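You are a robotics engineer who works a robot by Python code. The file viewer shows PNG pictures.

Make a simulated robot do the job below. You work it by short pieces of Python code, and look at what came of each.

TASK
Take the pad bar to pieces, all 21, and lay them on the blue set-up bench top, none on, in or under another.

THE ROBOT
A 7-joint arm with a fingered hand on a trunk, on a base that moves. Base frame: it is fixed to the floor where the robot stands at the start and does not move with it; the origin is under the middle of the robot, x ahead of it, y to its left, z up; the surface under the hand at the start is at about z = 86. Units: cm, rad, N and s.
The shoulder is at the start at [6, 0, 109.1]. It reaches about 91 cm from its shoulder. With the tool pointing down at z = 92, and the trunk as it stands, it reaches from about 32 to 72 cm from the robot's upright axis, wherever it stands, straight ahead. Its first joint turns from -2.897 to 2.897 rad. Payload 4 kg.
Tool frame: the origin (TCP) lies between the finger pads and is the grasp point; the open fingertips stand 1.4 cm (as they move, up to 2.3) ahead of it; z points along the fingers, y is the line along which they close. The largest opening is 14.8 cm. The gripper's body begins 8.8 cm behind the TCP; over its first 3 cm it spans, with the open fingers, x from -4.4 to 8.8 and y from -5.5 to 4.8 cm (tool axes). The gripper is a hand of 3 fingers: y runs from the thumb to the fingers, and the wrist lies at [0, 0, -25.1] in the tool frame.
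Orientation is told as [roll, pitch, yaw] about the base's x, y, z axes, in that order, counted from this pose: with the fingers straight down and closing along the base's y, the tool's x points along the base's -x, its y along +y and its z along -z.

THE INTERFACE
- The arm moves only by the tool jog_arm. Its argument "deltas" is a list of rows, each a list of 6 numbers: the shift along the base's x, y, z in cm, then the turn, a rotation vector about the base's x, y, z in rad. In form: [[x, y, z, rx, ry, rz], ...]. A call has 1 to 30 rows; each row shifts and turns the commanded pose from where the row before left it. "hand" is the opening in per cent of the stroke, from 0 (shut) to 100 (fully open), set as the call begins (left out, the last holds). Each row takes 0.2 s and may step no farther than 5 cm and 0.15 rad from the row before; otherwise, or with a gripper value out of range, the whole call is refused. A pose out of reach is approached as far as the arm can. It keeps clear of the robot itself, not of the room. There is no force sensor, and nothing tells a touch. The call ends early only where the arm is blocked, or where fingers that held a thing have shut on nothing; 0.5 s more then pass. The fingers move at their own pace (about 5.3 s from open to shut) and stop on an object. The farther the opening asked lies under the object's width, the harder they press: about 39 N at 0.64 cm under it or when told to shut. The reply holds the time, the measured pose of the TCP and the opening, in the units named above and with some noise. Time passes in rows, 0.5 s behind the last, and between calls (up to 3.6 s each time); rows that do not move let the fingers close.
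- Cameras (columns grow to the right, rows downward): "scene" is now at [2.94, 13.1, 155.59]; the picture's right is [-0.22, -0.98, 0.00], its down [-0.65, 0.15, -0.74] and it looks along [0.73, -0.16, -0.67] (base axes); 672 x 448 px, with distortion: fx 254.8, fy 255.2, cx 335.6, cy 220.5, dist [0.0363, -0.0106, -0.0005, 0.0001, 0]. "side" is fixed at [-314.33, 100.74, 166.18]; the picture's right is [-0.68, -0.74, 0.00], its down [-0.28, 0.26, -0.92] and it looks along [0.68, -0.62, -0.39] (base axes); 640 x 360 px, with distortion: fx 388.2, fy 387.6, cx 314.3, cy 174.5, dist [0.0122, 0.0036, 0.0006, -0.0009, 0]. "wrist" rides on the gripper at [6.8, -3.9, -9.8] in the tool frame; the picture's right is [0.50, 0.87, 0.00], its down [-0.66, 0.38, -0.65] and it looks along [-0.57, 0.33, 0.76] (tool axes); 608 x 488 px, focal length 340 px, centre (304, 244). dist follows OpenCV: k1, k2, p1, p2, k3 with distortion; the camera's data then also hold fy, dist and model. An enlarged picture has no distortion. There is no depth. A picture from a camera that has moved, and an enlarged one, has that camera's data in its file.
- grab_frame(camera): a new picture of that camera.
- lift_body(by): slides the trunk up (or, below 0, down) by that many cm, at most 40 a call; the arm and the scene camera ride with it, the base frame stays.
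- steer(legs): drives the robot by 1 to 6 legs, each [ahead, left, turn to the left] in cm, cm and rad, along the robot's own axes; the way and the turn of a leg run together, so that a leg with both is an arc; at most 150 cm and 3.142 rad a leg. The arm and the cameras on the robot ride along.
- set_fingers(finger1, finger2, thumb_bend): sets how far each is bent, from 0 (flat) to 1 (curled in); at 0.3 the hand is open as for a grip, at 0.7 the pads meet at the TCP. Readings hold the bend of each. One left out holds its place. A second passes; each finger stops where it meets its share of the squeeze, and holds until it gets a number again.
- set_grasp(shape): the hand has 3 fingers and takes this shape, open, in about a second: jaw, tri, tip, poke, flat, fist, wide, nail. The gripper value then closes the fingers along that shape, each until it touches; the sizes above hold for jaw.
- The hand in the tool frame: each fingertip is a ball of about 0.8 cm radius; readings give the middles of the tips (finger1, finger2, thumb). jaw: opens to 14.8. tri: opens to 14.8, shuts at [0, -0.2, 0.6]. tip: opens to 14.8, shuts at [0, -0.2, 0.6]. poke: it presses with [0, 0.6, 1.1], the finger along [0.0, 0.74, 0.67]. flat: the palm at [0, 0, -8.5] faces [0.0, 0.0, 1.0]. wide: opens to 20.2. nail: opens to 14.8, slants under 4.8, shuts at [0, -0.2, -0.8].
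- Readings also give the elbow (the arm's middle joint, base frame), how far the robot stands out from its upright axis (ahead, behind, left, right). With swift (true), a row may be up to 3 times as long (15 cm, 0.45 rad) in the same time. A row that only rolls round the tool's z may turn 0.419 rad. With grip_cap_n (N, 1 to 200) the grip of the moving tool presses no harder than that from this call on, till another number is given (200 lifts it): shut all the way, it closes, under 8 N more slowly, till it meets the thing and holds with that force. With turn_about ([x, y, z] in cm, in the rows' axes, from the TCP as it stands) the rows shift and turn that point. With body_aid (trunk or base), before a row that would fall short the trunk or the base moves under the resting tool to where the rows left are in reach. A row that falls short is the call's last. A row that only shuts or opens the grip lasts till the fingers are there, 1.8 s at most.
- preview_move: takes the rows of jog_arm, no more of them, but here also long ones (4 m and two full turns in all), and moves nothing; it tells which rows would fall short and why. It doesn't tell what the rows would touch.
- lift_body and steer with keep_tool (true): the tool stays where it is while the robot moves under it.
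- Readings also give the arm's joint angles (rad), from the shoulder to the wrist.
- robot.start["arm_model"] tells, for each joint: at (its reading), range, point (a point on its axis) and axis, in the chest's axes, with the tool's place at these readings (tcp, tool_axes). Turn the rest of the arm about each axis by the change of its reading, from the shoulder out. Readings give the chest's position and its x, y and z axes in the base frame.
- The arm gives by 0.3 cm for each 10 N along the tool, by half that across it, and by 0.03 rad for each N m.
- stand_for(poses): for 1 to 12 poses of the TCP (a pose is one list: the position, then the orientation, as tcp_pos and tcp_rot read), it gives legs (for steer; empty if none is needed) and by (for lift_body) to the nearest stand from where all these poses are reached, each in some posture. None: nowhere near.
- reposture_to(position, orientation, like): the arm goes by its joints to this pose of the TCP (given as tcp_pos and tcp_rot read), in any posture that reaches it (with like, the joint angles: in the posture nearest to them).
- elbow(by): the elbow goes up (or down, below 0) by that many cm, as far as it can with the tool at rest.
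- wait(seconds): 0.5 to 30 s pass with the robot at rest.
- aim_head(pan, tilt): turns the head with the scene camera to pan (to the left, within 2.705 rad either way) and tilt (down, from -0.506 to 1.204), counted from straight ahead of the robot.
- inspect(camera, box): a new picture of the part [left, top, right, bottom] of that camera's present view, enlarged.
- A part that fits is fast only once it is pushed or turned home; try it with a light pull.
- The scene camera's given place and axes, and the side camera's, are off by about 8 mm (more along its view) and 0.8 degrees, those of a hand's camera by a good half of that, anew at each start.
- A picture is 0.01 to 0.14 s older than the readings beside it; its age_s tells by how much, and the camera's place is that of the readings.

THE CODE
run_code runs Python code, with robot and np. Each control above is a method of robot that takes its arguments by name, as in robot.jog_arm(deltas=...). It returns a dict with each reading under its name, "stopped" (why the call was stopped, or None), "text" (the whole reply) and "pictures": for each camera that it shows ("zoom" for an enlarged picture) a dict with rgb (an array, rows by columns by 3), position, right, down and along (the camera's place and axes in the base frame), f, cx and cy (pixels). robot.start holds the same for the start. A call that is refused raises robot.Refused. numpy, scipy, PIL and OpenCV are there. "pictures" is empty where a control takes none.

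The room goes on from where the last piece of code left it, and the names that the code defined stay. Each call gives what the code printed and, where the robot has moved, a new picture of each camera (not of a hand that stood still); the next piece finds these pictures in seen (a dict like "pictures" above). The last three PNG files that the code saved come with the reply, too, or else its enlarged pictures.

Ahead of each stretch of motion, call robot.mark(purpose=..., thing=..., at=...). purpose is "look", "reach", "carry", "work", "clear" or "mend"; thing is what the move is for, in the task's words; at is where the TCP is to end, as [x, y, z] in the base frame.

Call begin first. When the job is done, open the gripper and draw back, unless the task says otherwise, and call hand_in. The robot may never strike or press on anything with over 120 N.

Request:
begin()

```text
The code runs in /workdir/runs/start0.
clock: 0.0
tcp_pos: [45.36, -11.53, 118.8]
tcp_rot: [0.001, 0.0, 0.0]
gripper_width: 14.8
shape: jaw
bend: [0.3, 0.3, 0.3]
fingertips: [[7.04, 4.14, 0.64], [-7.13, 4.08, 0.65], [-0.07, -8.23, 0.59]]
joint angles: [-0.084, 0.157, -0.428, 1.478, 0.065, 1.52, -1.913]
elbow: [14.43, -1.01, 142.12]
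trunk travel left (down, up): [-52.6, 6.4]
robot x, y, heading: [0.01, 0.0, 0.001]
stands out: [53.6, 28.5, 32.2, 26.1]
chest position: [0.02, -0.02, 109.07]
chest axes: [[1.0, 0.0, 0.0], [0.0, 1.0, 0.0], [0.0, 0.0, 1.0]]
head pan, tilt: [-0.22, 0.73]
at 0 s; pictures: scene, wrist, side
```

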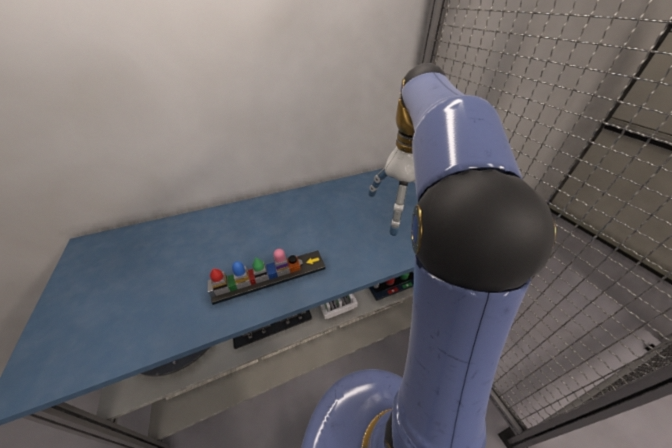

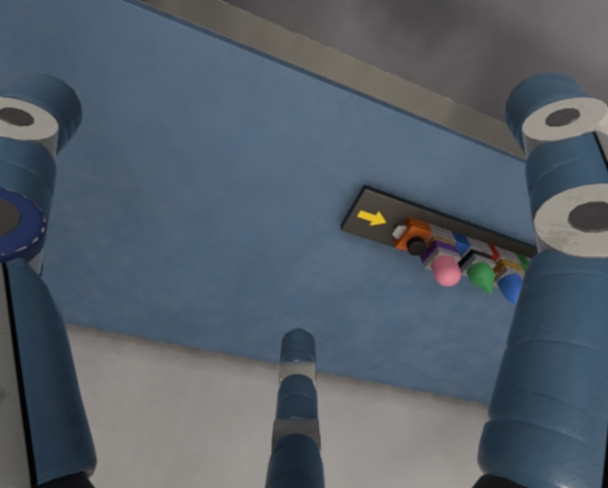

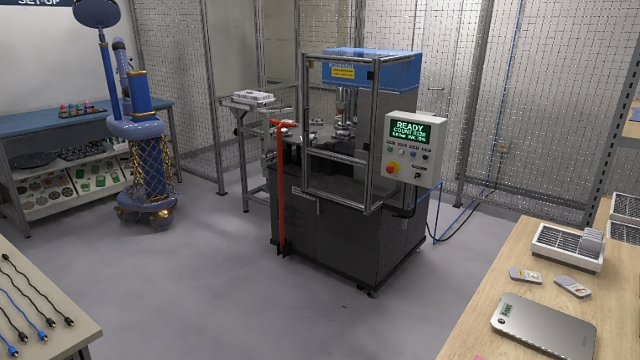

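```python
r=robot.inspect(camera="scene", box=[195,225,335,318])
print(r['text']); z=r['pictures']['zoom']; print({k:v for k,v in z.items() if k!='rgb'}, z['rgb'].shape)
r=robot.inspect(camera="wrist", box=[330,160,550,336])
r=robot.inspect(camera="side", box=[40,85,130,135])
print(robot.start.keys())
print(robot.start['arm_model'])
```

```text
4.85 times; it has an f, cx and cy of its own
{'position': array([  2.94,  13.1 , 155.59]), 'right': array([-2.187e-01, -9.758e-01,  1.000e-04]), 'down': array([-0.651 ,  0.1459, -0.7449]), 'along': array([ 0.7269, -0.1629, -0.6672]), 'f': 1234.6, 'cx': 674.6, 'cy': -21.9, 'age_s': 0.025} (448, 672, 3)
dict_keys(['stopped', 'text', 'clock', 'tcp_pos', 'tcp_rot', 'gripper_width', 'shape', 'bend', 'fingertips', 'joint angles', 'elbow', 'trunk travel left (down, up)', 'robot x, y, heading', 'stands out', 'chest position', 'chest axes', 'head pan, tilt', 'pictures', 'arm_model'])
{'at': [-0.08325, 0.15743, -0.42673, 1.47812, 0.06458, 1.51983, -1.91323], 'range': [[-2.86234, 2.86234], [-1.46608, 2.05949], [-2.56563, 2.56563], [0.03491, 2.56563], [-2.86234, 2.86234], [-2.00713, 2.00713], [-3.00197, 3.00197]], 'point': [[6.0, 0.0, -16.17], [6.0, 0.0, 0.02], [7.57, 0.13, 9.99], [14.65, -0.8, 32.74], [24.64, -4.11, 35.86], [45.33, -11.47, 34.74], [45.33, -11.48, 27.74]], 'axis': [[0.0, 0.0, -1.0], [-0.0832, 0.9965, 0.0], [0.1563, 0.013, 0.9876], [0.3316, 0.9412, -0.0649], [0.9408, -0.335, -0.0507], [0.3354, 0.9421, -0.0004], [0.0001, -0.0005, -1.0]], 'slides': [False, False, False, False, False, False, False], 'tcp': [45.34, -11.48, 9.67], 'tool_axes': [[-1.0, -0.0004, -0.0001], [-0.0004, 1.0, -0.0005], [0.0001, -0.0005, -1.0]]}
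at 0 s; pictures: 002_zoom.png, 003_zoom.png, 004_zoom.png
```

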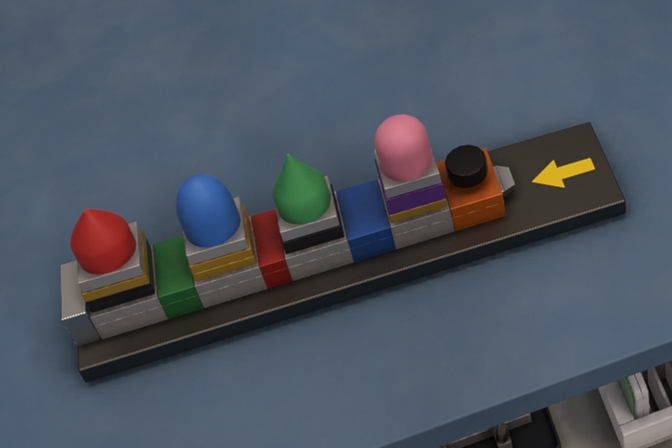

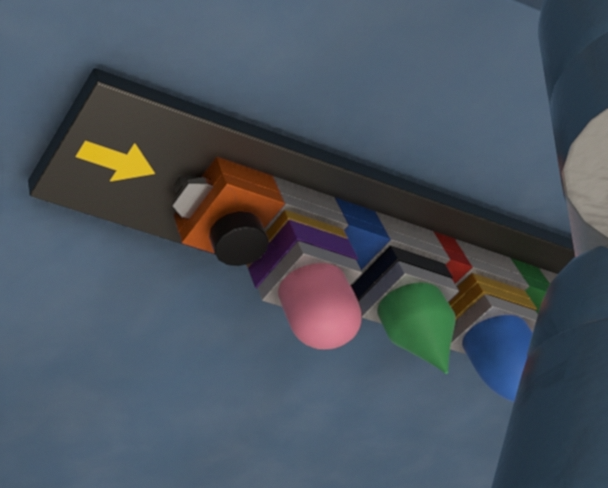

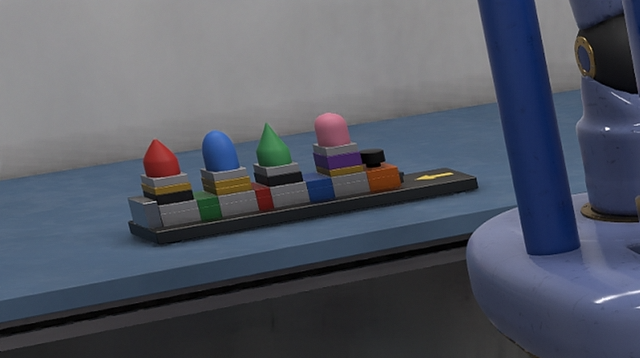

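```python
from PIL import Image
import cv2
Z={}
def zoom(cam,box,name=None):
    r=robot.inspect(camera=cam, box=box); p=r['pictures']['zoom']
    if name: Z[name]=p
    return p
def save(p,name,s=1):
    im=p['rgb'] if isinstance(p,dict) else p
    im=np.asarray(im).astype(np.uint8)
    if s!=1: im=cv2.resize(im,None,fx=s,fy=s,interpolation=cv2.INTER_CUBIC)
    Image.fromarray(im).save(name)
a=zoom('scene',[200,252,272,300],'s1'); save(a,'a.png',2)
b=zoom('scene',[245,240,317,288],'s2'); save(b,'b.png',2)
c=zoom('side',[55,96,103,123],'d1'); save(c,'c.png',2)
for p in (a,b,c): print({k:v for k,v in p.items() if k!='rgb'})
```

```text
{'position': array([  2.94,  13.1 , 155.59]), 'right': array([-2.187e-01, -9.758e-01,  1.000e-04]), 'down': array([-0.651 ,  0.1459, -0.7449]), 'along': array([ 0.7269, -0.1629, -0.6672]), 'f': 2386.6, 'cx': 1261.6, 'cy': -292.0, 'age_s': 0.025}
{'position': array([  2.94,  13.1 , 155.59]), 'right': array([-2.187e-01, -9.758e-01,  1.000e-04]), 'down': array([-0.651 ,  0.1459, -0.7449]), 'along': array([ 0.7269, -0.1629, -0.6672]), 'f': 2386.6, 'cx': 845.4, 'cy': -181.7, 'age_s': 0.025}
{'position': array([-314.33,  100.74,  166.18]), 'right': array([-0.677, -0.736,  0.   ]), 'down': array([-0.2838,  0.2611, -0.9226]), 'along': array([ 0.6791, -0.6246, -0.3856]), 'f': 5150.4, 'cx': 3420.0, 'cy': 1038.6, 'age_s': 0.068}
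at 0 s; pictures: a.png, b.png, c.png
```

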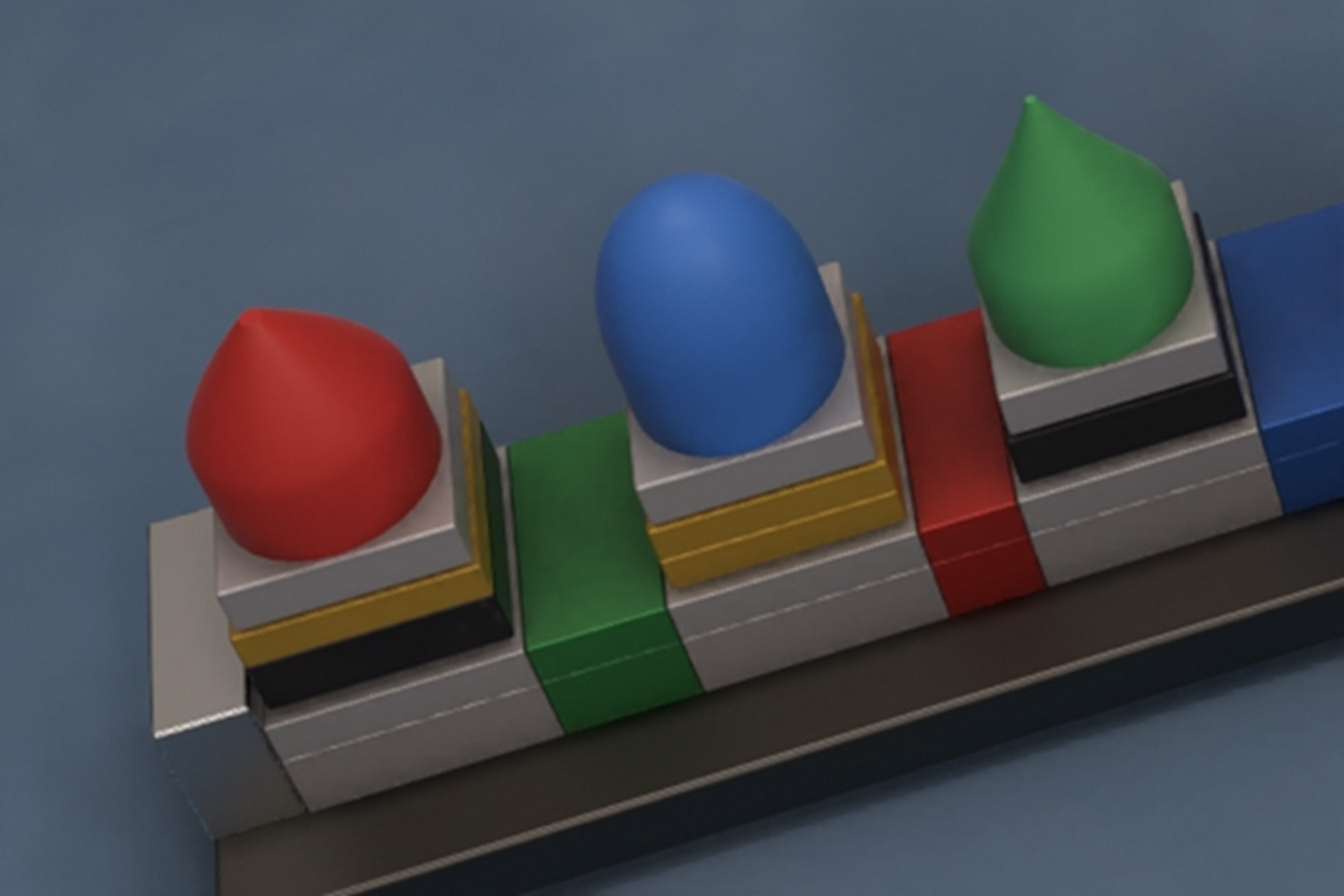

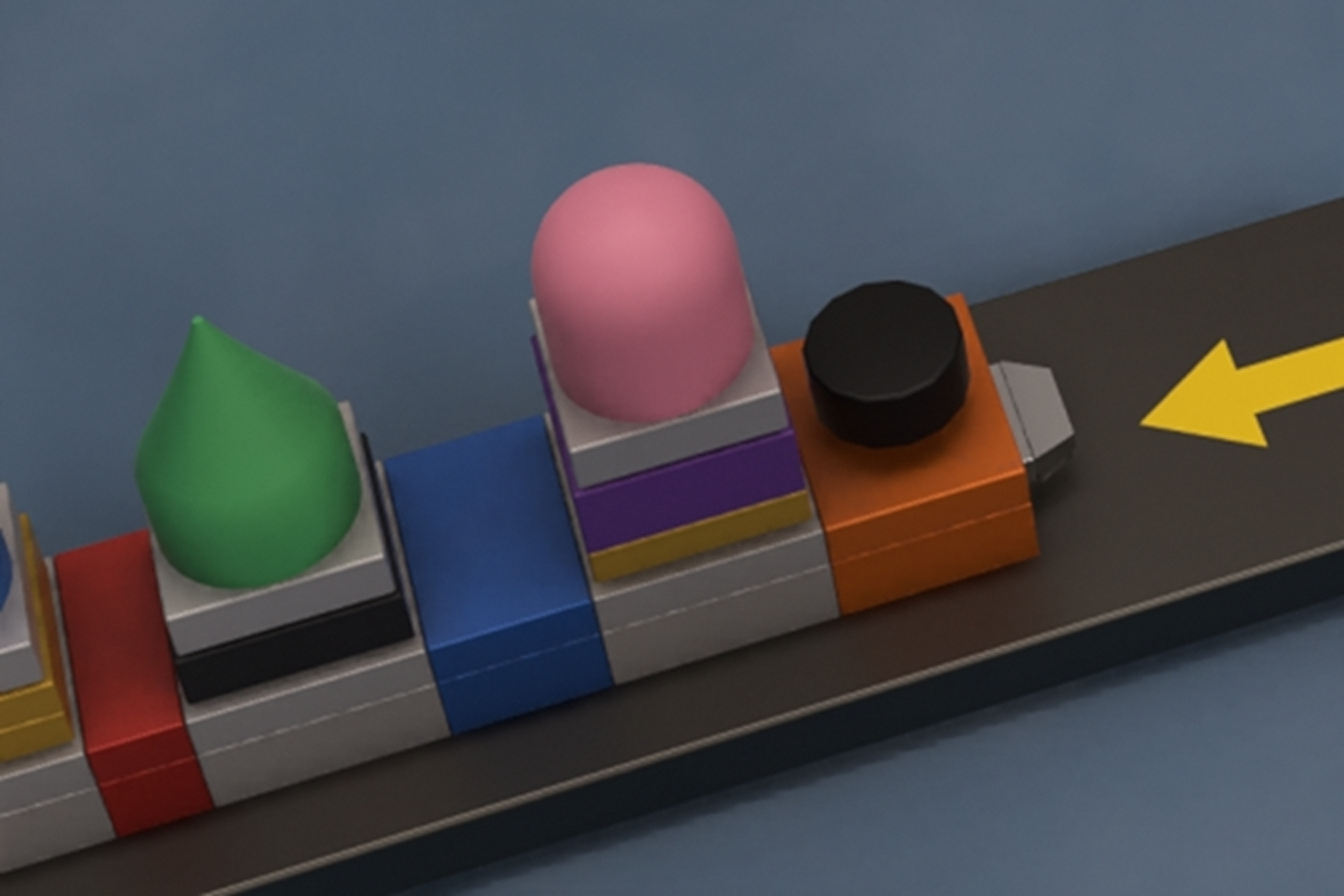

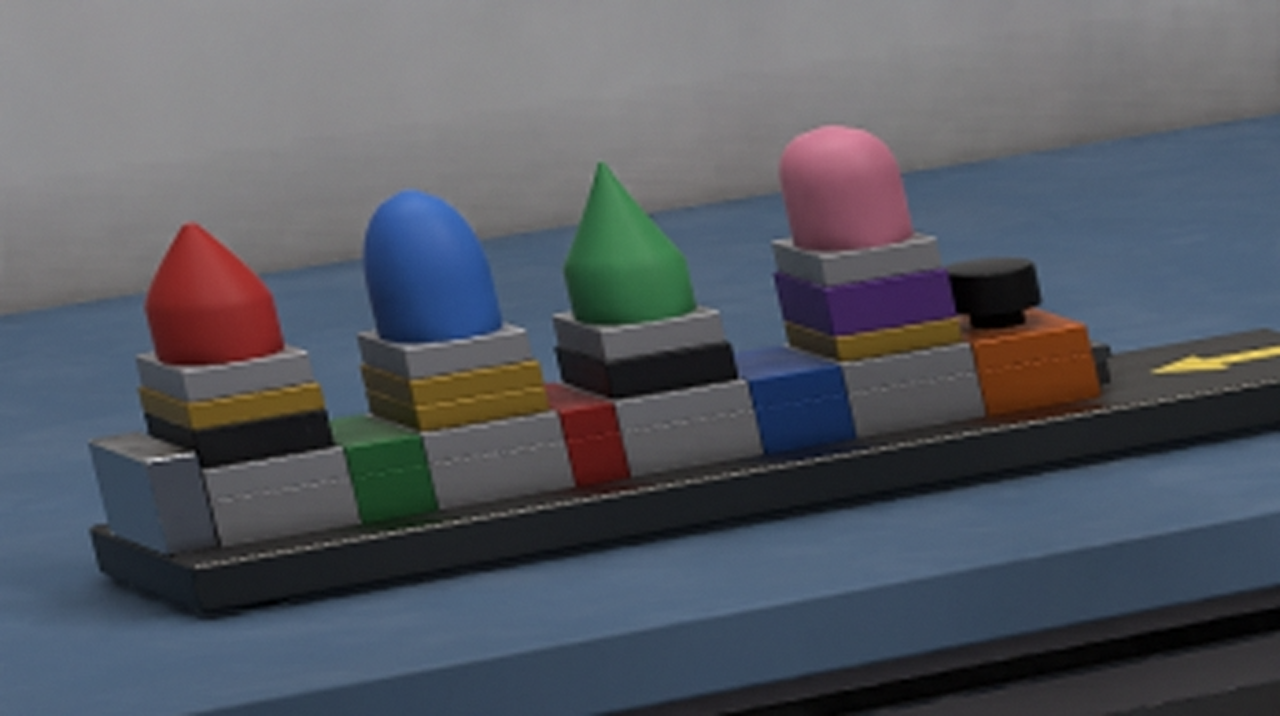

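```python
np.set_printoptions(precision=2,suppress=True,linewidth=160)
def ray(p,u,v):
    d=np.array(p['along'])+np.array(p['right'])*(u-p['cx'])/p['f']+np.array(p['down'])*(v-p['cy'])/p['f']
    return np.array(p['position'],float),d/np.linalg.norm(d)
def onz(p,u,v,z):
    o,d=ray(p,u,v); return o+d*(z-o[2])/d[2]
def proj(p,X):
    X=np.asarray(X,float)-p['position']
    w=X@p['along']; return np.stack([p['cx']+p['f']*(X@p['right'])/w,p['cy']+p['f']*(X@p['down'])/w],-1)
def tri(rs):
    A=np.zeros((3,3));b=np.zeros(3)
    for o,d in rs:
        M=np.eye(3)-np.outer(d,d);A+=M;b+=M@o
    X=np.linalg.solve(A,b)
    return X,[round(float(np.linalg.norm(np.cross(X-o,d))),2) for o,d in rs]
s0=zoom('scene',[195,225,335,318],'s0'); w0=zoom('wrist',[330,160,550,336],'w0'); d0=zoom('side',[40,85,130,135],'d0')
save(s0,'a.png',2);save(w0,'b.png',2);save(d0,'c.png',2)
print('near right top',tri([ray(s0,624,199),ray(w0,98,82),ray(d0,477,177)]))
print('far right top',tri([ray(s0,590,123),ray(w0,31,195)]))
print('green tip',tri([ray(s0,289,153),ray(w0,447,374),ray(d0,267,123)]))
print('near left top',tri([ray(s0,81,371),ray(d0,158,231)]))
print('knob top',tri([ray(s0,466,160),ray(w0,240,245),ray(d0,372,151)]))
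for u,v in [(88,382),(626,212)]: print(onz(s0,u,v,86))
sc=robot.start['pictures']['scene']; print({k:v for k,v in sc.items() if k!='rgb'})
def undist(p,u,v):
    K=np.array([[p['f'],0,p['cx']],[0,p.get('fy',p['f']),p['cy']],[0,0,1]])
    q=cv2.undistortPoints(np.array([[[u,v]]],float),K,np.array(p['dist'],float))[0,0]
    return p['cx']+p['f']*q[0],p['cy']+p['f']*q[1]
for u,v in [(70,238),(0,378),(0,417),(200,348),(412,264),(380,169),(220,205)]: print((u,v),onz(sc,*undist(sc,u,v),86))
```

```text
near right top (array([56.48,  5.15, 86.68]), [0.43, 0.21, 0.63])
far right top (array([64.06,  5.96, 86.67]), [0.27, 0.27])
green tip (array([57.24, 26.2 , 96.36]), [0.67, 0.2, 0.5])
near left top (array([50.8 , 40.61, 86.94]), [0.72, 0.72])
knob top (array([58.84, 15.51, 91.04]), [0.55, 0.09, 0.59])
[50.14 39.72 86.  ]
[55.64  4.76 86.  ]
{'position': array([  2.94,  13.1 , 155.59]), 'right': array([-0.22, -0.98,  0.  ]), 'down': array([-0.65,  0.15, -0.74]), 'along': array([ 0.73, -0.16, -0.67]), 'f': 254.8, 'cx': 335.6, 'cy': 220.5, 'fy': 255.2, 'dist': array([ 0.04, -0.01, -0.  ,  0.  ,  0.  ]), 'model': 'radial', 'age_s': 0.025}
(70, 238) [90.75 94.42 86.  ]
(0, 378) [41.39 86.36 86.  ]
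(0, 417) [32.38 81.06 86.  ]
(200, 348) [38.01 41.4  86.  ]
(412, 264) [ 51.25 -24.56  86.  ]
(380, 169) [113.24 -35.57  86.  ]
(220, 205) [99.61 43.06 86.  ]
at 0 s; pictures: a.png, b.png, c.png
```

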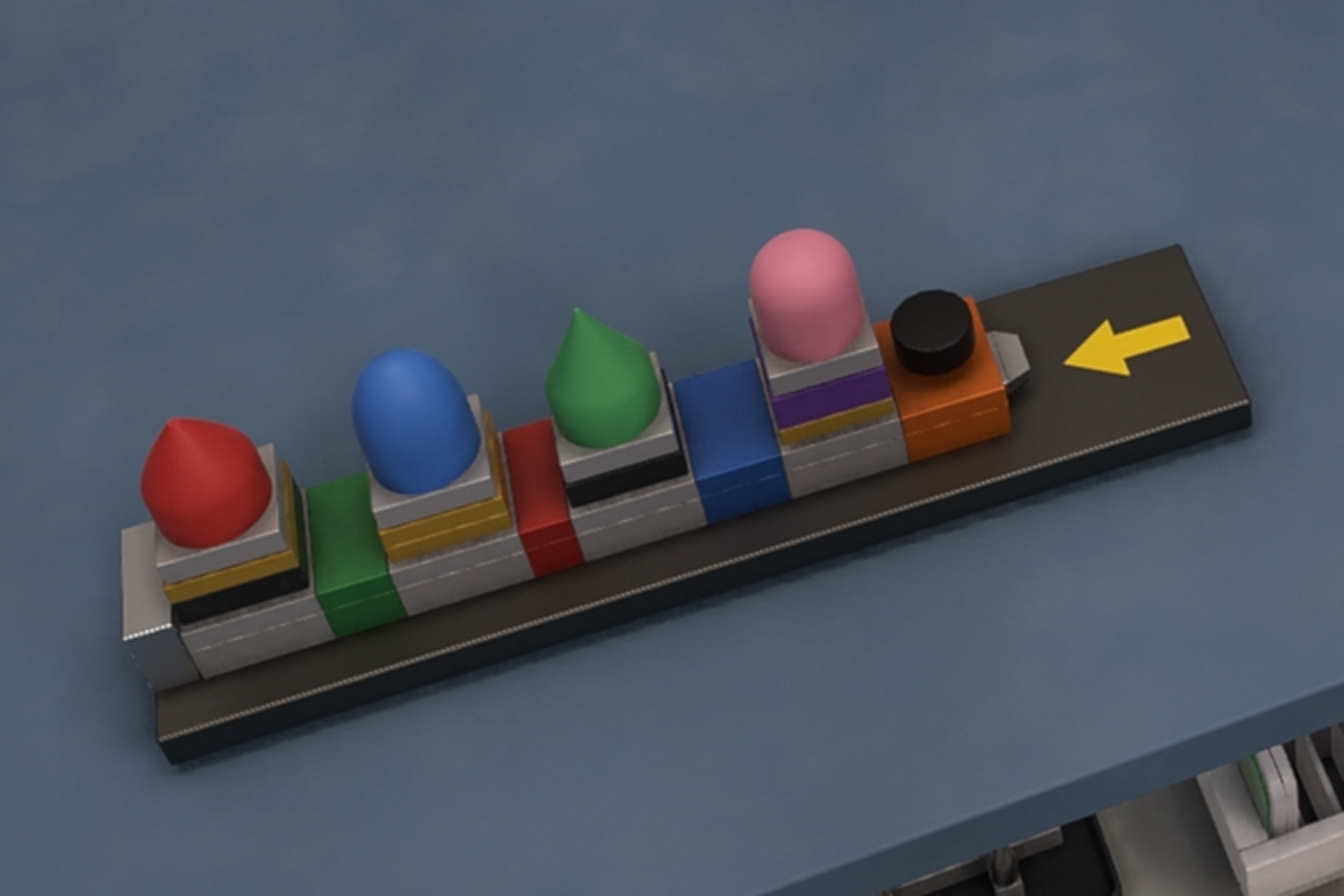

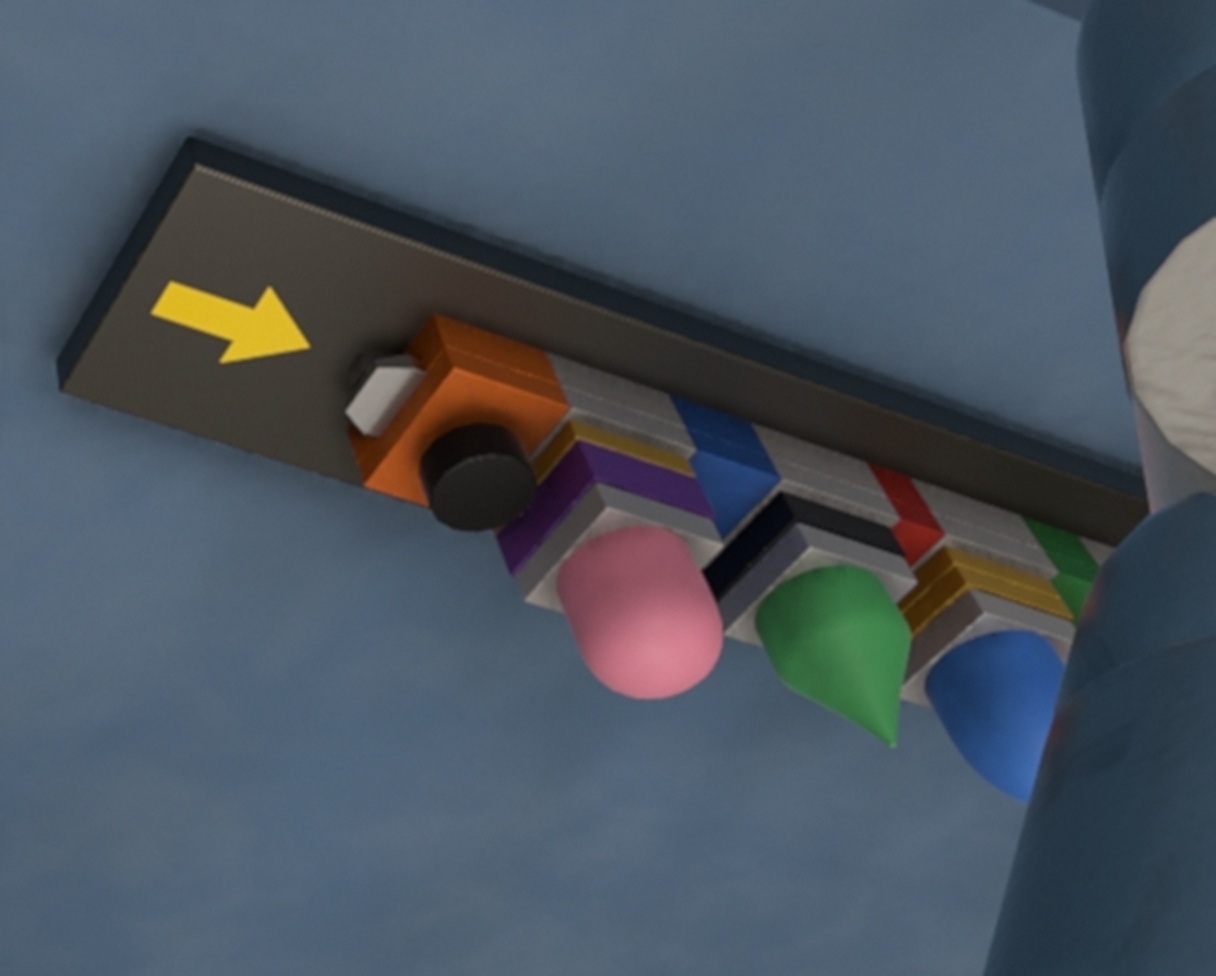

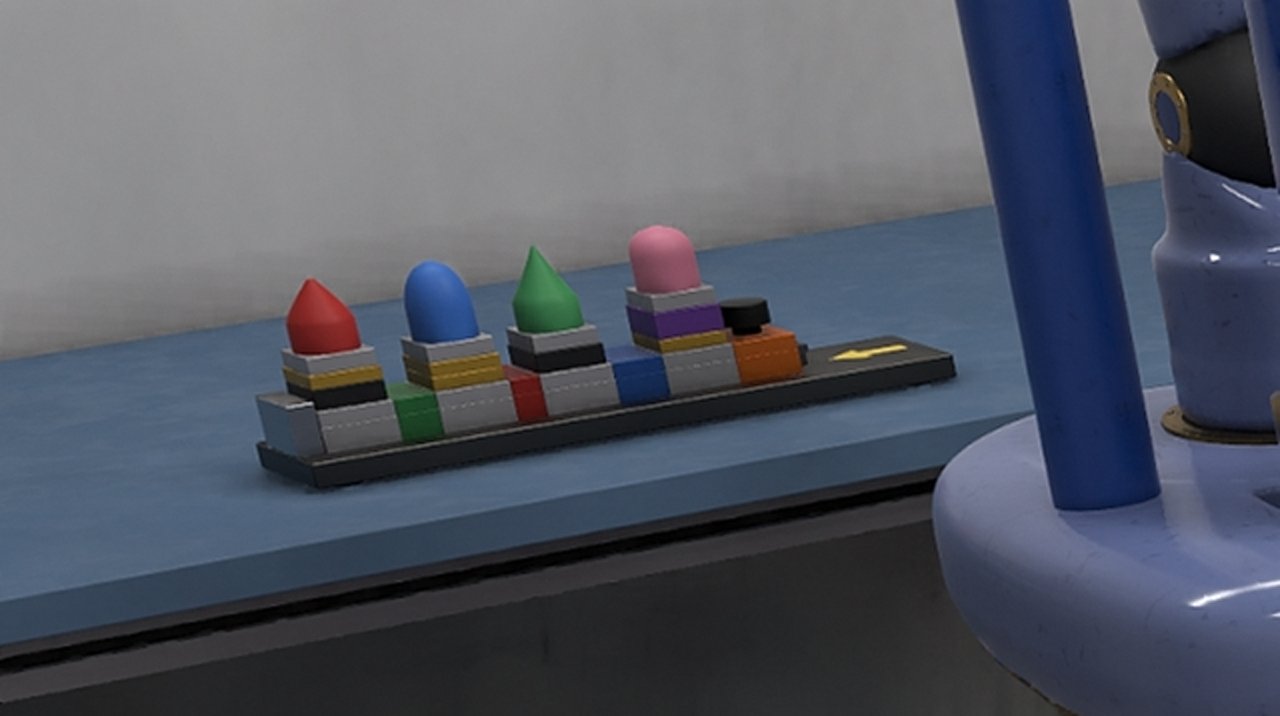

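```python
h=zoom('scene',[335,140,485,240],'h0'); save(h,'a.png',2)
w=robot.grab_frame(camera='wrist')['pictures']['wrist']; Z['wfull0']=w; save(w,'b.png',2)
im=Z['s1']['rgb'].astype(float)/255
save((np.clip(im**0.45*1.3,0,1)*255),'c.png',2)
print({k:v for k,v in w.items() if k!='rgb'})
```

```text
{'position': array([ 38.41, -15.59, 128.58]), 'right': array([-0.5 ,  0.87, -0.  ]), 'down': array([0.66, 0.38, 0.65]), 'along': array([ 0.57,  0.33, -0.76]), 'f': 339.9, 'cx': 304.0, 'cy': 244.0, 'age_s': 0.024}
at 0 s; pictures: a.png, b.png, c.png
```

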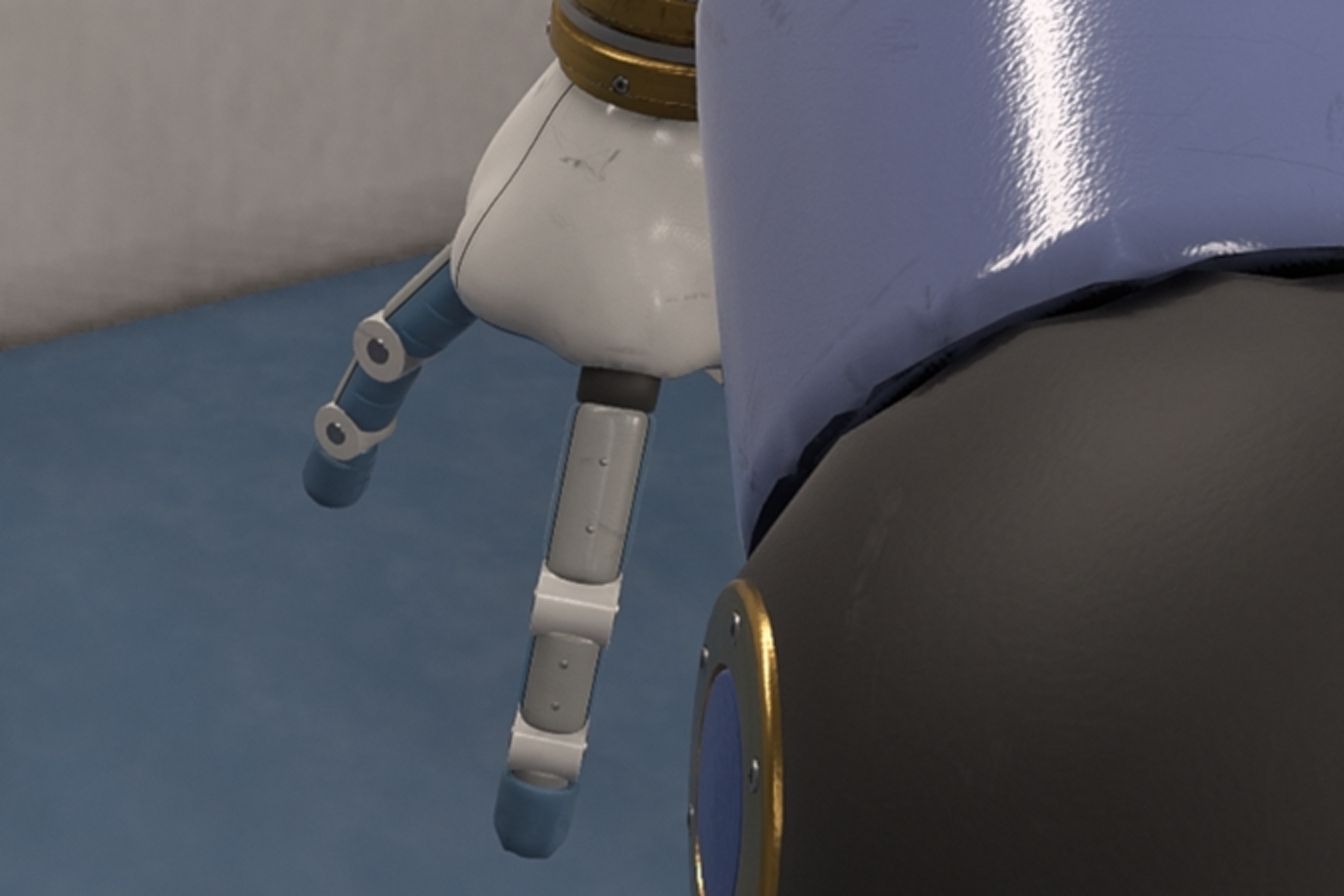

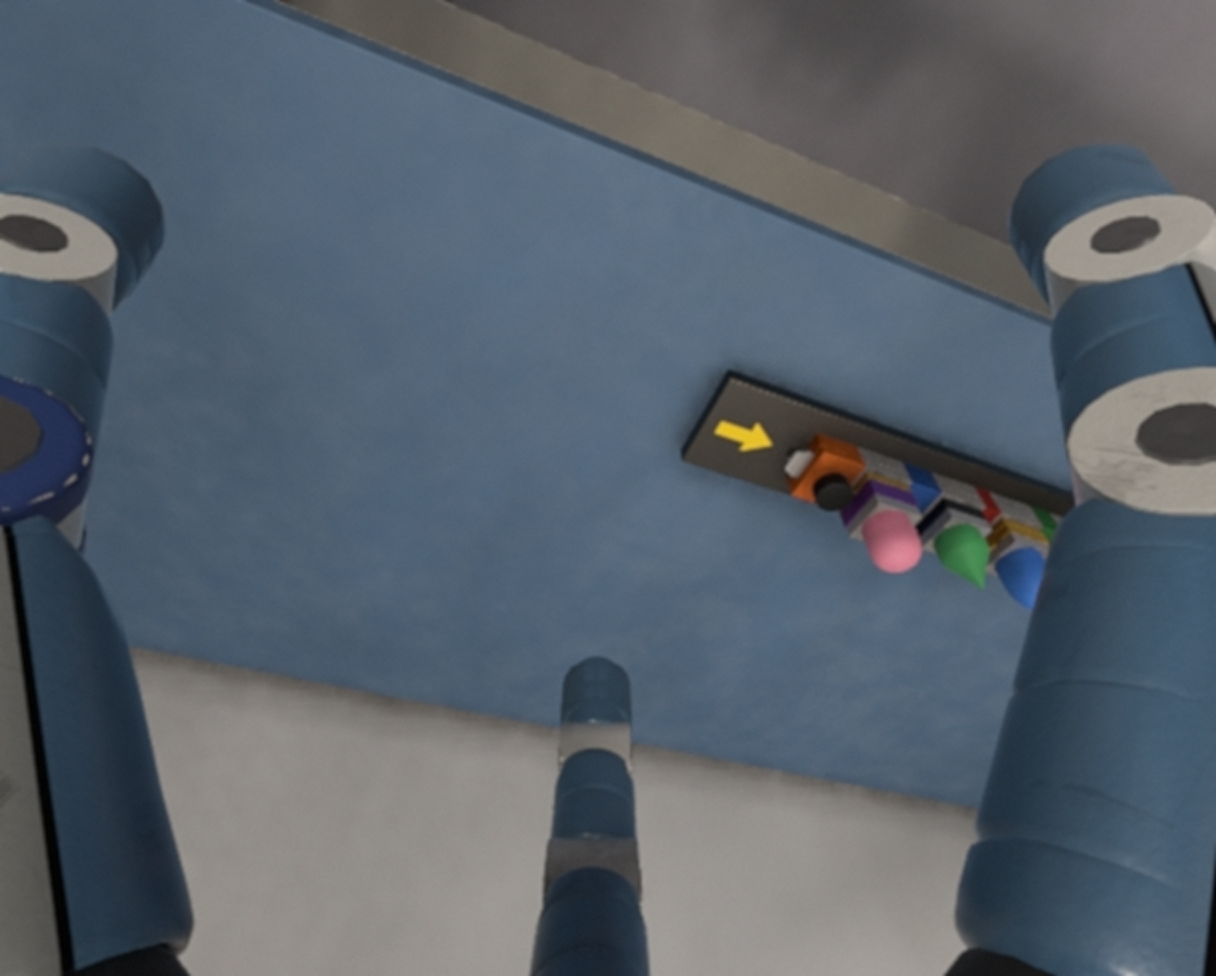

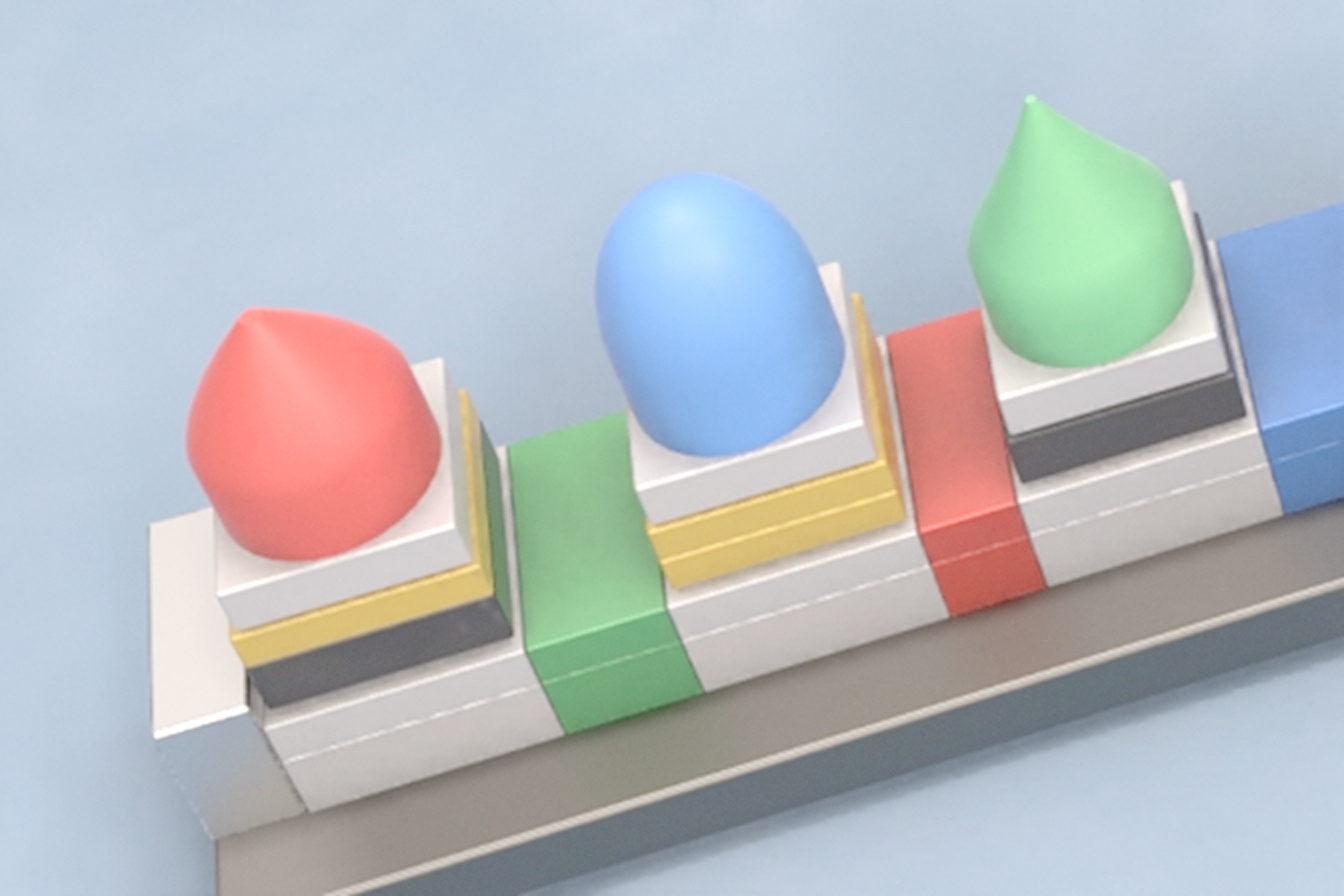

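```python
from scipy.optimize import least_squares
from scipy.spatial.transform import Rotation as Rot
P0=dict(x=55,y=39.5,z=87,a=0.159,W=2.2,H=2.4,Lc=4.2,Lg=2.3,Lr=1.6,Lb=3.0,Lo=3.8,S=1.9,Q=1.8,ty=.6,tk=1.0,tp=1.4,tq=.9,PW=3.8,PL=34.4,Ls=1.5,Hs=2.9,PT=1.2,hg=5,hr=4)
def stations(P):
    c1=0;g=P['Lc'];c2=g+P['Lg'];r=c2+P['Lc'];c3=r+P['Lr'];b=c3+P['Lc'];c4=b+P['Lb'];o=c4+P['Lc'];e=o+P['Lo']
    h=P['Lc']/2
    return dict(c1=c1,g=g,c2=c2,r=r,c3=c3,b=b,c4=c4,o=o,e=e,m1=c1+h,m2=c2+h,m3=c3+h,m4=c4+h)
def B2W(P,s,t,h):
    a=P['a']; return np.array([P['x']+s*np.sin(a)+t*np.cos(a),P['y']-s*np.cos(a)+t*np.sin(a),P['z']+h])
OBS={'s1':[("-Ls,-W,Hs",155,737),("-Ls,W,Hs",149,525),("0,-W,Hs",247,709),("0,-W,0",307,811),("g,-W,0",567,733),("0,-W,H",265,728),("g,-W,H",526,652),("g,W,H",507,447),
("c2,-W,0",705,690),("c2,-W,H",667,608),("r,-W,0",948,617),("r,-W,H",918,533),("r,W,H",887,336),("c3,-W,0",1046,586),("c3,-W,H",1018,503),("b,-W,0",1283,513),("b,-W,H",1258,431),("b,W,H",1217,240),
("m1-S,-S,H",270,707),("m1+S,-S,H",512,636),("m1-S,-S,H+tk",247,668),("m1+S,-S,H+tk",494,595),("m1-S,-S,H+tk+ty",231,633),("m1+S,-S,H+tk+ty",480,563),("m1+S,S,H+tk+ty",466,390),
("m1-Q,-Q,H+tk+ty+tq",220,597),("m1+Q,-Q,H+tk+ty+tq",455,526),("m1+Q,Q,H+tk+ty+tq",442,358),
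("m2-S,-S,H",672,590),("m2+S,-S,H",905,521),("m2-S,-S,H+ty",660,560),("m2+S,-S,H+ty",895,491),("m2-S,-S,H+2*ty",648,528),("m2+S,-S,H+2*ty",884,459),("m2+S,S,H+2*ty",858,293),
("m2-Q,-Q,H+2*ty+tq",637,491),("m2+Q,-Q,H+2*ty+tq",864,421),("m2+Q,Q,H+2*ty+tq",838,263),
("m3-S,-S,H",1022,482),("m3+S,-S,H",1245,416),("m3-S,-S,H+tk",1008,438),("m3+S,-S,H+tk",1233,372),("m3+S,S,H+tk",1197,213),("m3-Q,-Q,H+tk+tq",1000,400),("m3+Q,-Q,H+tk+tq",1218,334),("m3+Q,Q,H+tk+tq",1182,181),("m3,0,H+tk+tq+hg",1031,97)],
's2':[("b,-W,H",428,652),("b,-W,0",451,735),("b,W,H",385,461),("c4,-W,H",591,601),("c4,-W,0",612,685),("c4,W,H",543,416),("o,-W,H",823,531),("o,-W,0",839,615),("e,-W,H",1025,470),("e,-W,0",1039,553),("e,W,H",962,293),("o,W,H",770,348),
("m4-S,-S,H",596,583),("m4+S,-S,H",809,519),("m4-S,-S,H+ty",589,554),("m4+S,-S,H+ty",806,489),("m4-S,-S,H+ty+tp",574,492),("m4+S,-S,H+ty+tp",794,428),("m4-Q,-Q,H+ty+tp+tq",571,455),("m4+Q,-Q,H+ty+tp+tq",783,390),("m4-Q,Q,H+ty+tp+tq",529,301)],
's0':[("-Ls,-PW,0",160,741),("-Ls,-PW,-PT",175,765),("PL,-PW,0",1249,399),("PL,-PW,-PT",1252,425),("PL,PW,0",1180,245)],
'w0':[("PL,-PW,0",196,164),("PL,-PW,-PT",189,137),("PL,PW,0",62,390),("e,-W,0",436,314),("e,-W,H",446,364),("e,W,H",364,486),("o,-W,H",570,405),("o,-W,0",549,353),("c4,-W,0",671,394),("b,-W,0",751,421),("b,-W,H",780,478),("c3,-W,0",869,462),("r,-W,0",911,477),("r,-W,H",944,534),("m4+Q,-Q,H+ty+tp+tq",606,506),("m4+Q,Q,H+ty+tp+tq",526,600),("m4-Q,-Q,H+ty+tp+tq",722,543),("m3,0,H+tk+tq+hg",893,746)],
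'd1':[("-Ls,-PW,0",194,567),("-Ls,PW,0",91,529),("-Ls,-PW,-PT",205,613),("-Ls,W,Hs",89,441),("-Ls,-W,Hs",149,461),("0,-W,0",220,546),("g,-W,0",361,524),("g,-W,H",344,447),("c2,-W,0",439,511),("c2,-W,H",423,434),("r,-W,0",576,489),("c3,-W,0",631,479),("c3,-W,H",614,401),("b,-W,0",761,457),("b,-W,H",746,379),("c4,-W,0",856,439),("o,-W,0",986,417),("e,-W,0",1102,399),("e,-W,H",1086,323),("m3,0,H+tk+tq+hg",602,163),("m4-Q,-Q,H+ty+tp+tq",819,255),("m4+Q,-Q,H+ty+tp+tq",936,237),("m1-Q,-Q,H+tk+ty+tq",180,370),("m1+Q,-Q,H+tk+ty+tq",306,350)]}
CAMOF=lambda k:{'s':'scene','w':'wrist','d':'side'}[k[0]]
def corr(p,c):
    R=np.stack([p['right'],p['down'],p['along']],1); R2=R@Rot.from_rotvec(c[3:]).as_matrix()
    q=dict(p); q['position']=np.array(p['position'])+R@c[:3]; q['right'],q['down'],q['along']=R2.T; return q
keys=list(P0)
def unpack(v):
    n=len(keys); return dict(zip(keys,v[:n])),{'scene':v[n:n+6],'wrist':v[n+6:n+12],'side':v[n+12:n+18]}
def res(v):
    P,C=unpack(v); env={**P,**stations(P)}; out=[]
    for k,L in OBS.items():
        q=corr(Z[k],C[CAMOF(k)])
        X=np.array([B2W(P,*eval(e,{},env)) for e,_,_ in L]); uv=np.array([(u/2,w/2) for _,u,w in L])
        out+=list(((proj(q,X)-uv)/1.0).ravel())
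    for c,sg in (('scene',1),('wrist',.55),('side',1)):
        out+=list(C[c][:3]/(np.array([.5,.5,.8])*sg))+list(C[c][3:]/(0.009*sg))
    out.append((P['z']-P['PT']-86)/0.5)
    return np.array(out)
sol=least_squares(res,np.r_[[P0[k] for k in keys],np.zeros(18)],loss='soft_l1')
P,C=unpack(sol.x); sd=np.sqrt(np.diag(np.linalg.inv(sol.jac.T@sol.jac)))
print({k:(round(P[k],3),round(s,2)) for k,s in zip(keys,sd)}); print({k:np.round(v,3).tolist() for k,v in C.items()}); print(np.std(sol.fun)); print(stations(P))
```

```text
Traceback (most recent call last):
  File "code5", line 40, in <module>
    P,C=unpack(sol.x); sd=np.sqrt(np.diag(np.linalg.inv(sol.jac.T@sol.jac)))
                                          ~~~~~~~~~~~~~^^^^^^^^^^^^^^^^^^^
numpy.linalg.LinAlgError: Singular matrix
at 0 s; pictures: none, as the robot has not moved
```

```python
P,C=unpack(sol.x); sd=np.sqrt(np.diag(np.linalg.pinv(sol.jac.T@sol.jac)))
print({k:(round(float(P[k]),3),round(float(s),2)) for k,s in zip(keys,sd)}); print({k:np.round(v,3).tolist() for k,v in C.items()}); print(np.std(sol.fun)); print({k:round(float(v),2) for k,v in stations(P).items()})
st=stations(P)
for n,s in [('m1',st['m1']),('m4',st['m4']),('off',31)]: print(n,B2W(P,s,0,0), np.linalg.norm(B2W(P,s,0,0)[:2]))
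help(robot.jog_arm)
```

```text
{'x': (55.067, 0.41), 'y': (39.296, 0.34), 'z': (87.427, 0.34), 'a': (0.151, 0.0), 'W': (2.179, 0.01), 'H': (2.398, 0.02), 'Lc': (4.042, 0.02), 'Lg': (2.211, 0.02), 'Lr': (1.615, 0.02), 'Lb': (2.82, 0.02), 'Lo': (3.624, 0.03), 'S': (1.863, 0.01), 'Q': (1.781, 0.01), 'ty': (0.823, 0.02), 'tk': (1.224, 0.02), 'tp': (1.642, 0.03), 'tq': (0.945, 0.03), 'PW': (3.923, 0.03), 'PL': (34.554, 0.11), 'Ls': (1.423, 0.02), 'Hs': (2.982, 0.03), 'PT': (1.46, 0.06), 'hg': (4.913, 0.05), 'hr': (8.937, 0.0)}
{'scene': [0.243, 0.003, -0.758, 0.009, -0.001, 0.005], 'wrist': [0.019, 0.06, 0.146, -0.002, -0.003, -0.002], 'side': [-0.001, 0.088, 0.125, 0.005, 0.004, -0.004]}
0.7643392971804864
{'c1': 0.0, 'g': 4.04, 'c2': 6.25, 'r': 10.29, 'c3': 11.91, 'b': 15.95, 'c4': 18.77, 'o': 22.81, 'e': 26.44, 'm1': 2.02, 'm2': 8.27, 'm3': 13.93, 'm4': 20.79}
m1 [55.37 37.3  87.43] 66.76154829828057
m4 [58.19 18.74 87.43] 61.135127187407235
off [59.73  8.65 87.43] 60.348946640474594
Help on function call in module __main__:

call(**given)
at 0 s; pictures: none, as the robot has not moved
```

```python
def W2B(P,X):
    a=P['a']; d=np.asarray(X,float)-[P['x'],P['y'],P['z']]
    return np.array([d[0]*np.sin(a)-d[1]*np.cos(a),d[0]*np.cos(a)+d[1]*np.sin(a),d[2]])
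zb=P['z']-P['PT']
q=corr(Z['s0'],C['scene'])
for u,v in [(760,895),(1343,683)]: print('edge',W2B(P,onz(q,u/2,v/2,zb)))
q=corr(Z['wfull0'],C['wrist'])
for u,v in [(246,0),(1050,324),(135,650),(975,810)]: print('edge w',W2B(P,onz(q,u/2,v/2,zb)))
q=corr(sc,C['scene'])
for u,v in [(70,238),(0,378),(0,417)]: print('edge s',W2B(P,onz(q,*undist(sc,u,v),zb)))
qs,qw,qd=corr(Z['s2'],C['scene']),corr(Z['w0'],C['wrist']),corr(Z['d1'],C['side'])
X,e=tri([ray(qs,884/2,341/2),ray(qw,482/2,489/2),ray(qd,988/2,264/2)]);print('knob top',W2B(P,X),e)
X,e=tri([ray(qs,1073/2,427/2),ray(qw,378/2,365/2)]);print('rail end near',W2B(P,X),e)
X,e=tri([ray(qs,1050/2,367/2),ray(qw,346/2,412/2)]);print('rail end far',W2B(P,X),e)
X,e=tri([ray(qs,1001/2,361/2),ray(qw,365/2,434/2)]);print('rail far',W2B(P,X),e)
print('shoulder',W2B(P,[6,0,109]))
Z['d2']=zoom('side',[0,60,230,240]);save(Z['d2'],'a.png',2)
```

```text
edge [ 14.89 -15.01  -1.46]
edge [ 33.81 -14.72  -1.46]
edge w [ 67.69 -14.14  -1.46]
edge w [ 15.77 -15.08  -1.46]
edge w [76.41 49.01 -1.46]
edge w [-30.92  46.42  -1.46]
edge s [-50.37  46.01  -1.46]
edge s [-49.47  -5.47  -1.46]
edge s [-45.47 -15.38  -1.46]
knob top [24.67 -0.08  4.33] [0.04, 0.07, 0.05]
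rail end near [27.62 -0.81  1.36] [0.08, 0.08]
rail end far [27.6   0.83  1.33] [0.01, 0.01]
rail far [26.79  1.22  1.45] [0.03, 0.03]
shoulder [ 31.48 -54.42  21.57]
at 0 s; pictures: a.png
```

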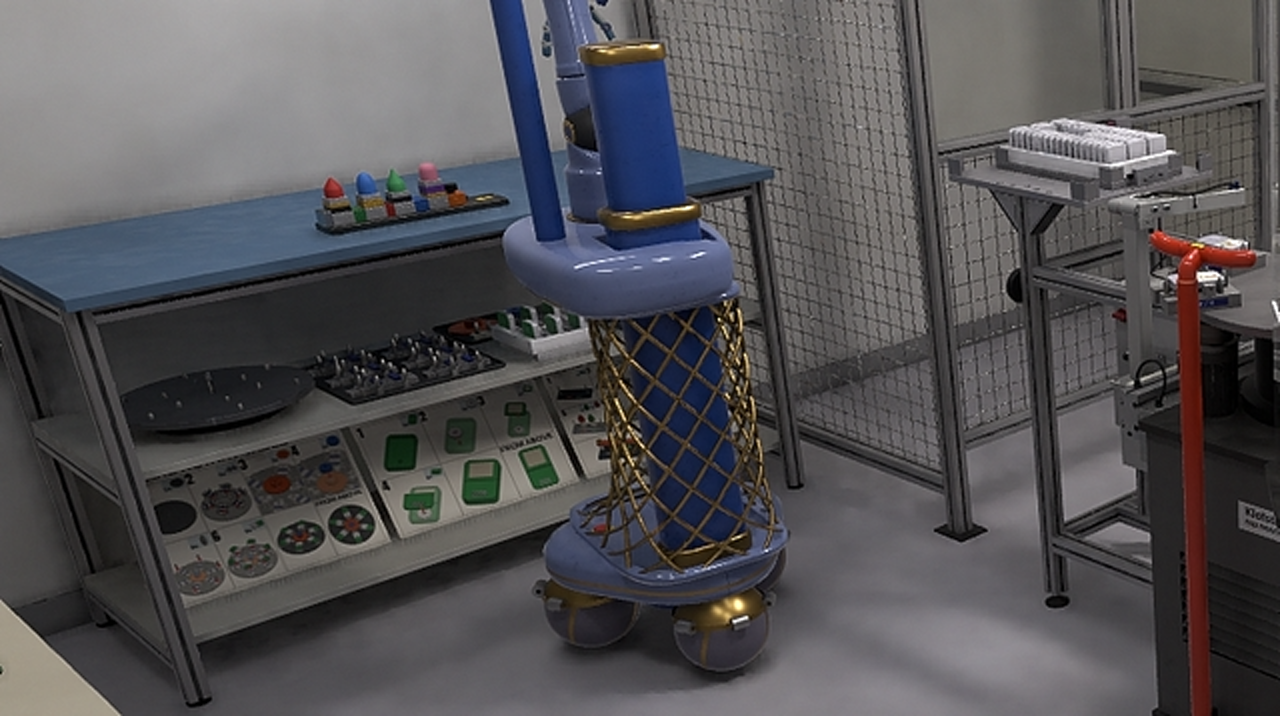

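```python
save(zoom('side',[85,140,130,185]),'a.png',2)
save(zoom('side',[20,140,110,215]),'b.png',2)
save(zoom('scene',[220,260,430,400]),'c.png',2)
```

```text
at 0 s; pictures: a.png, b.png, c.png
```

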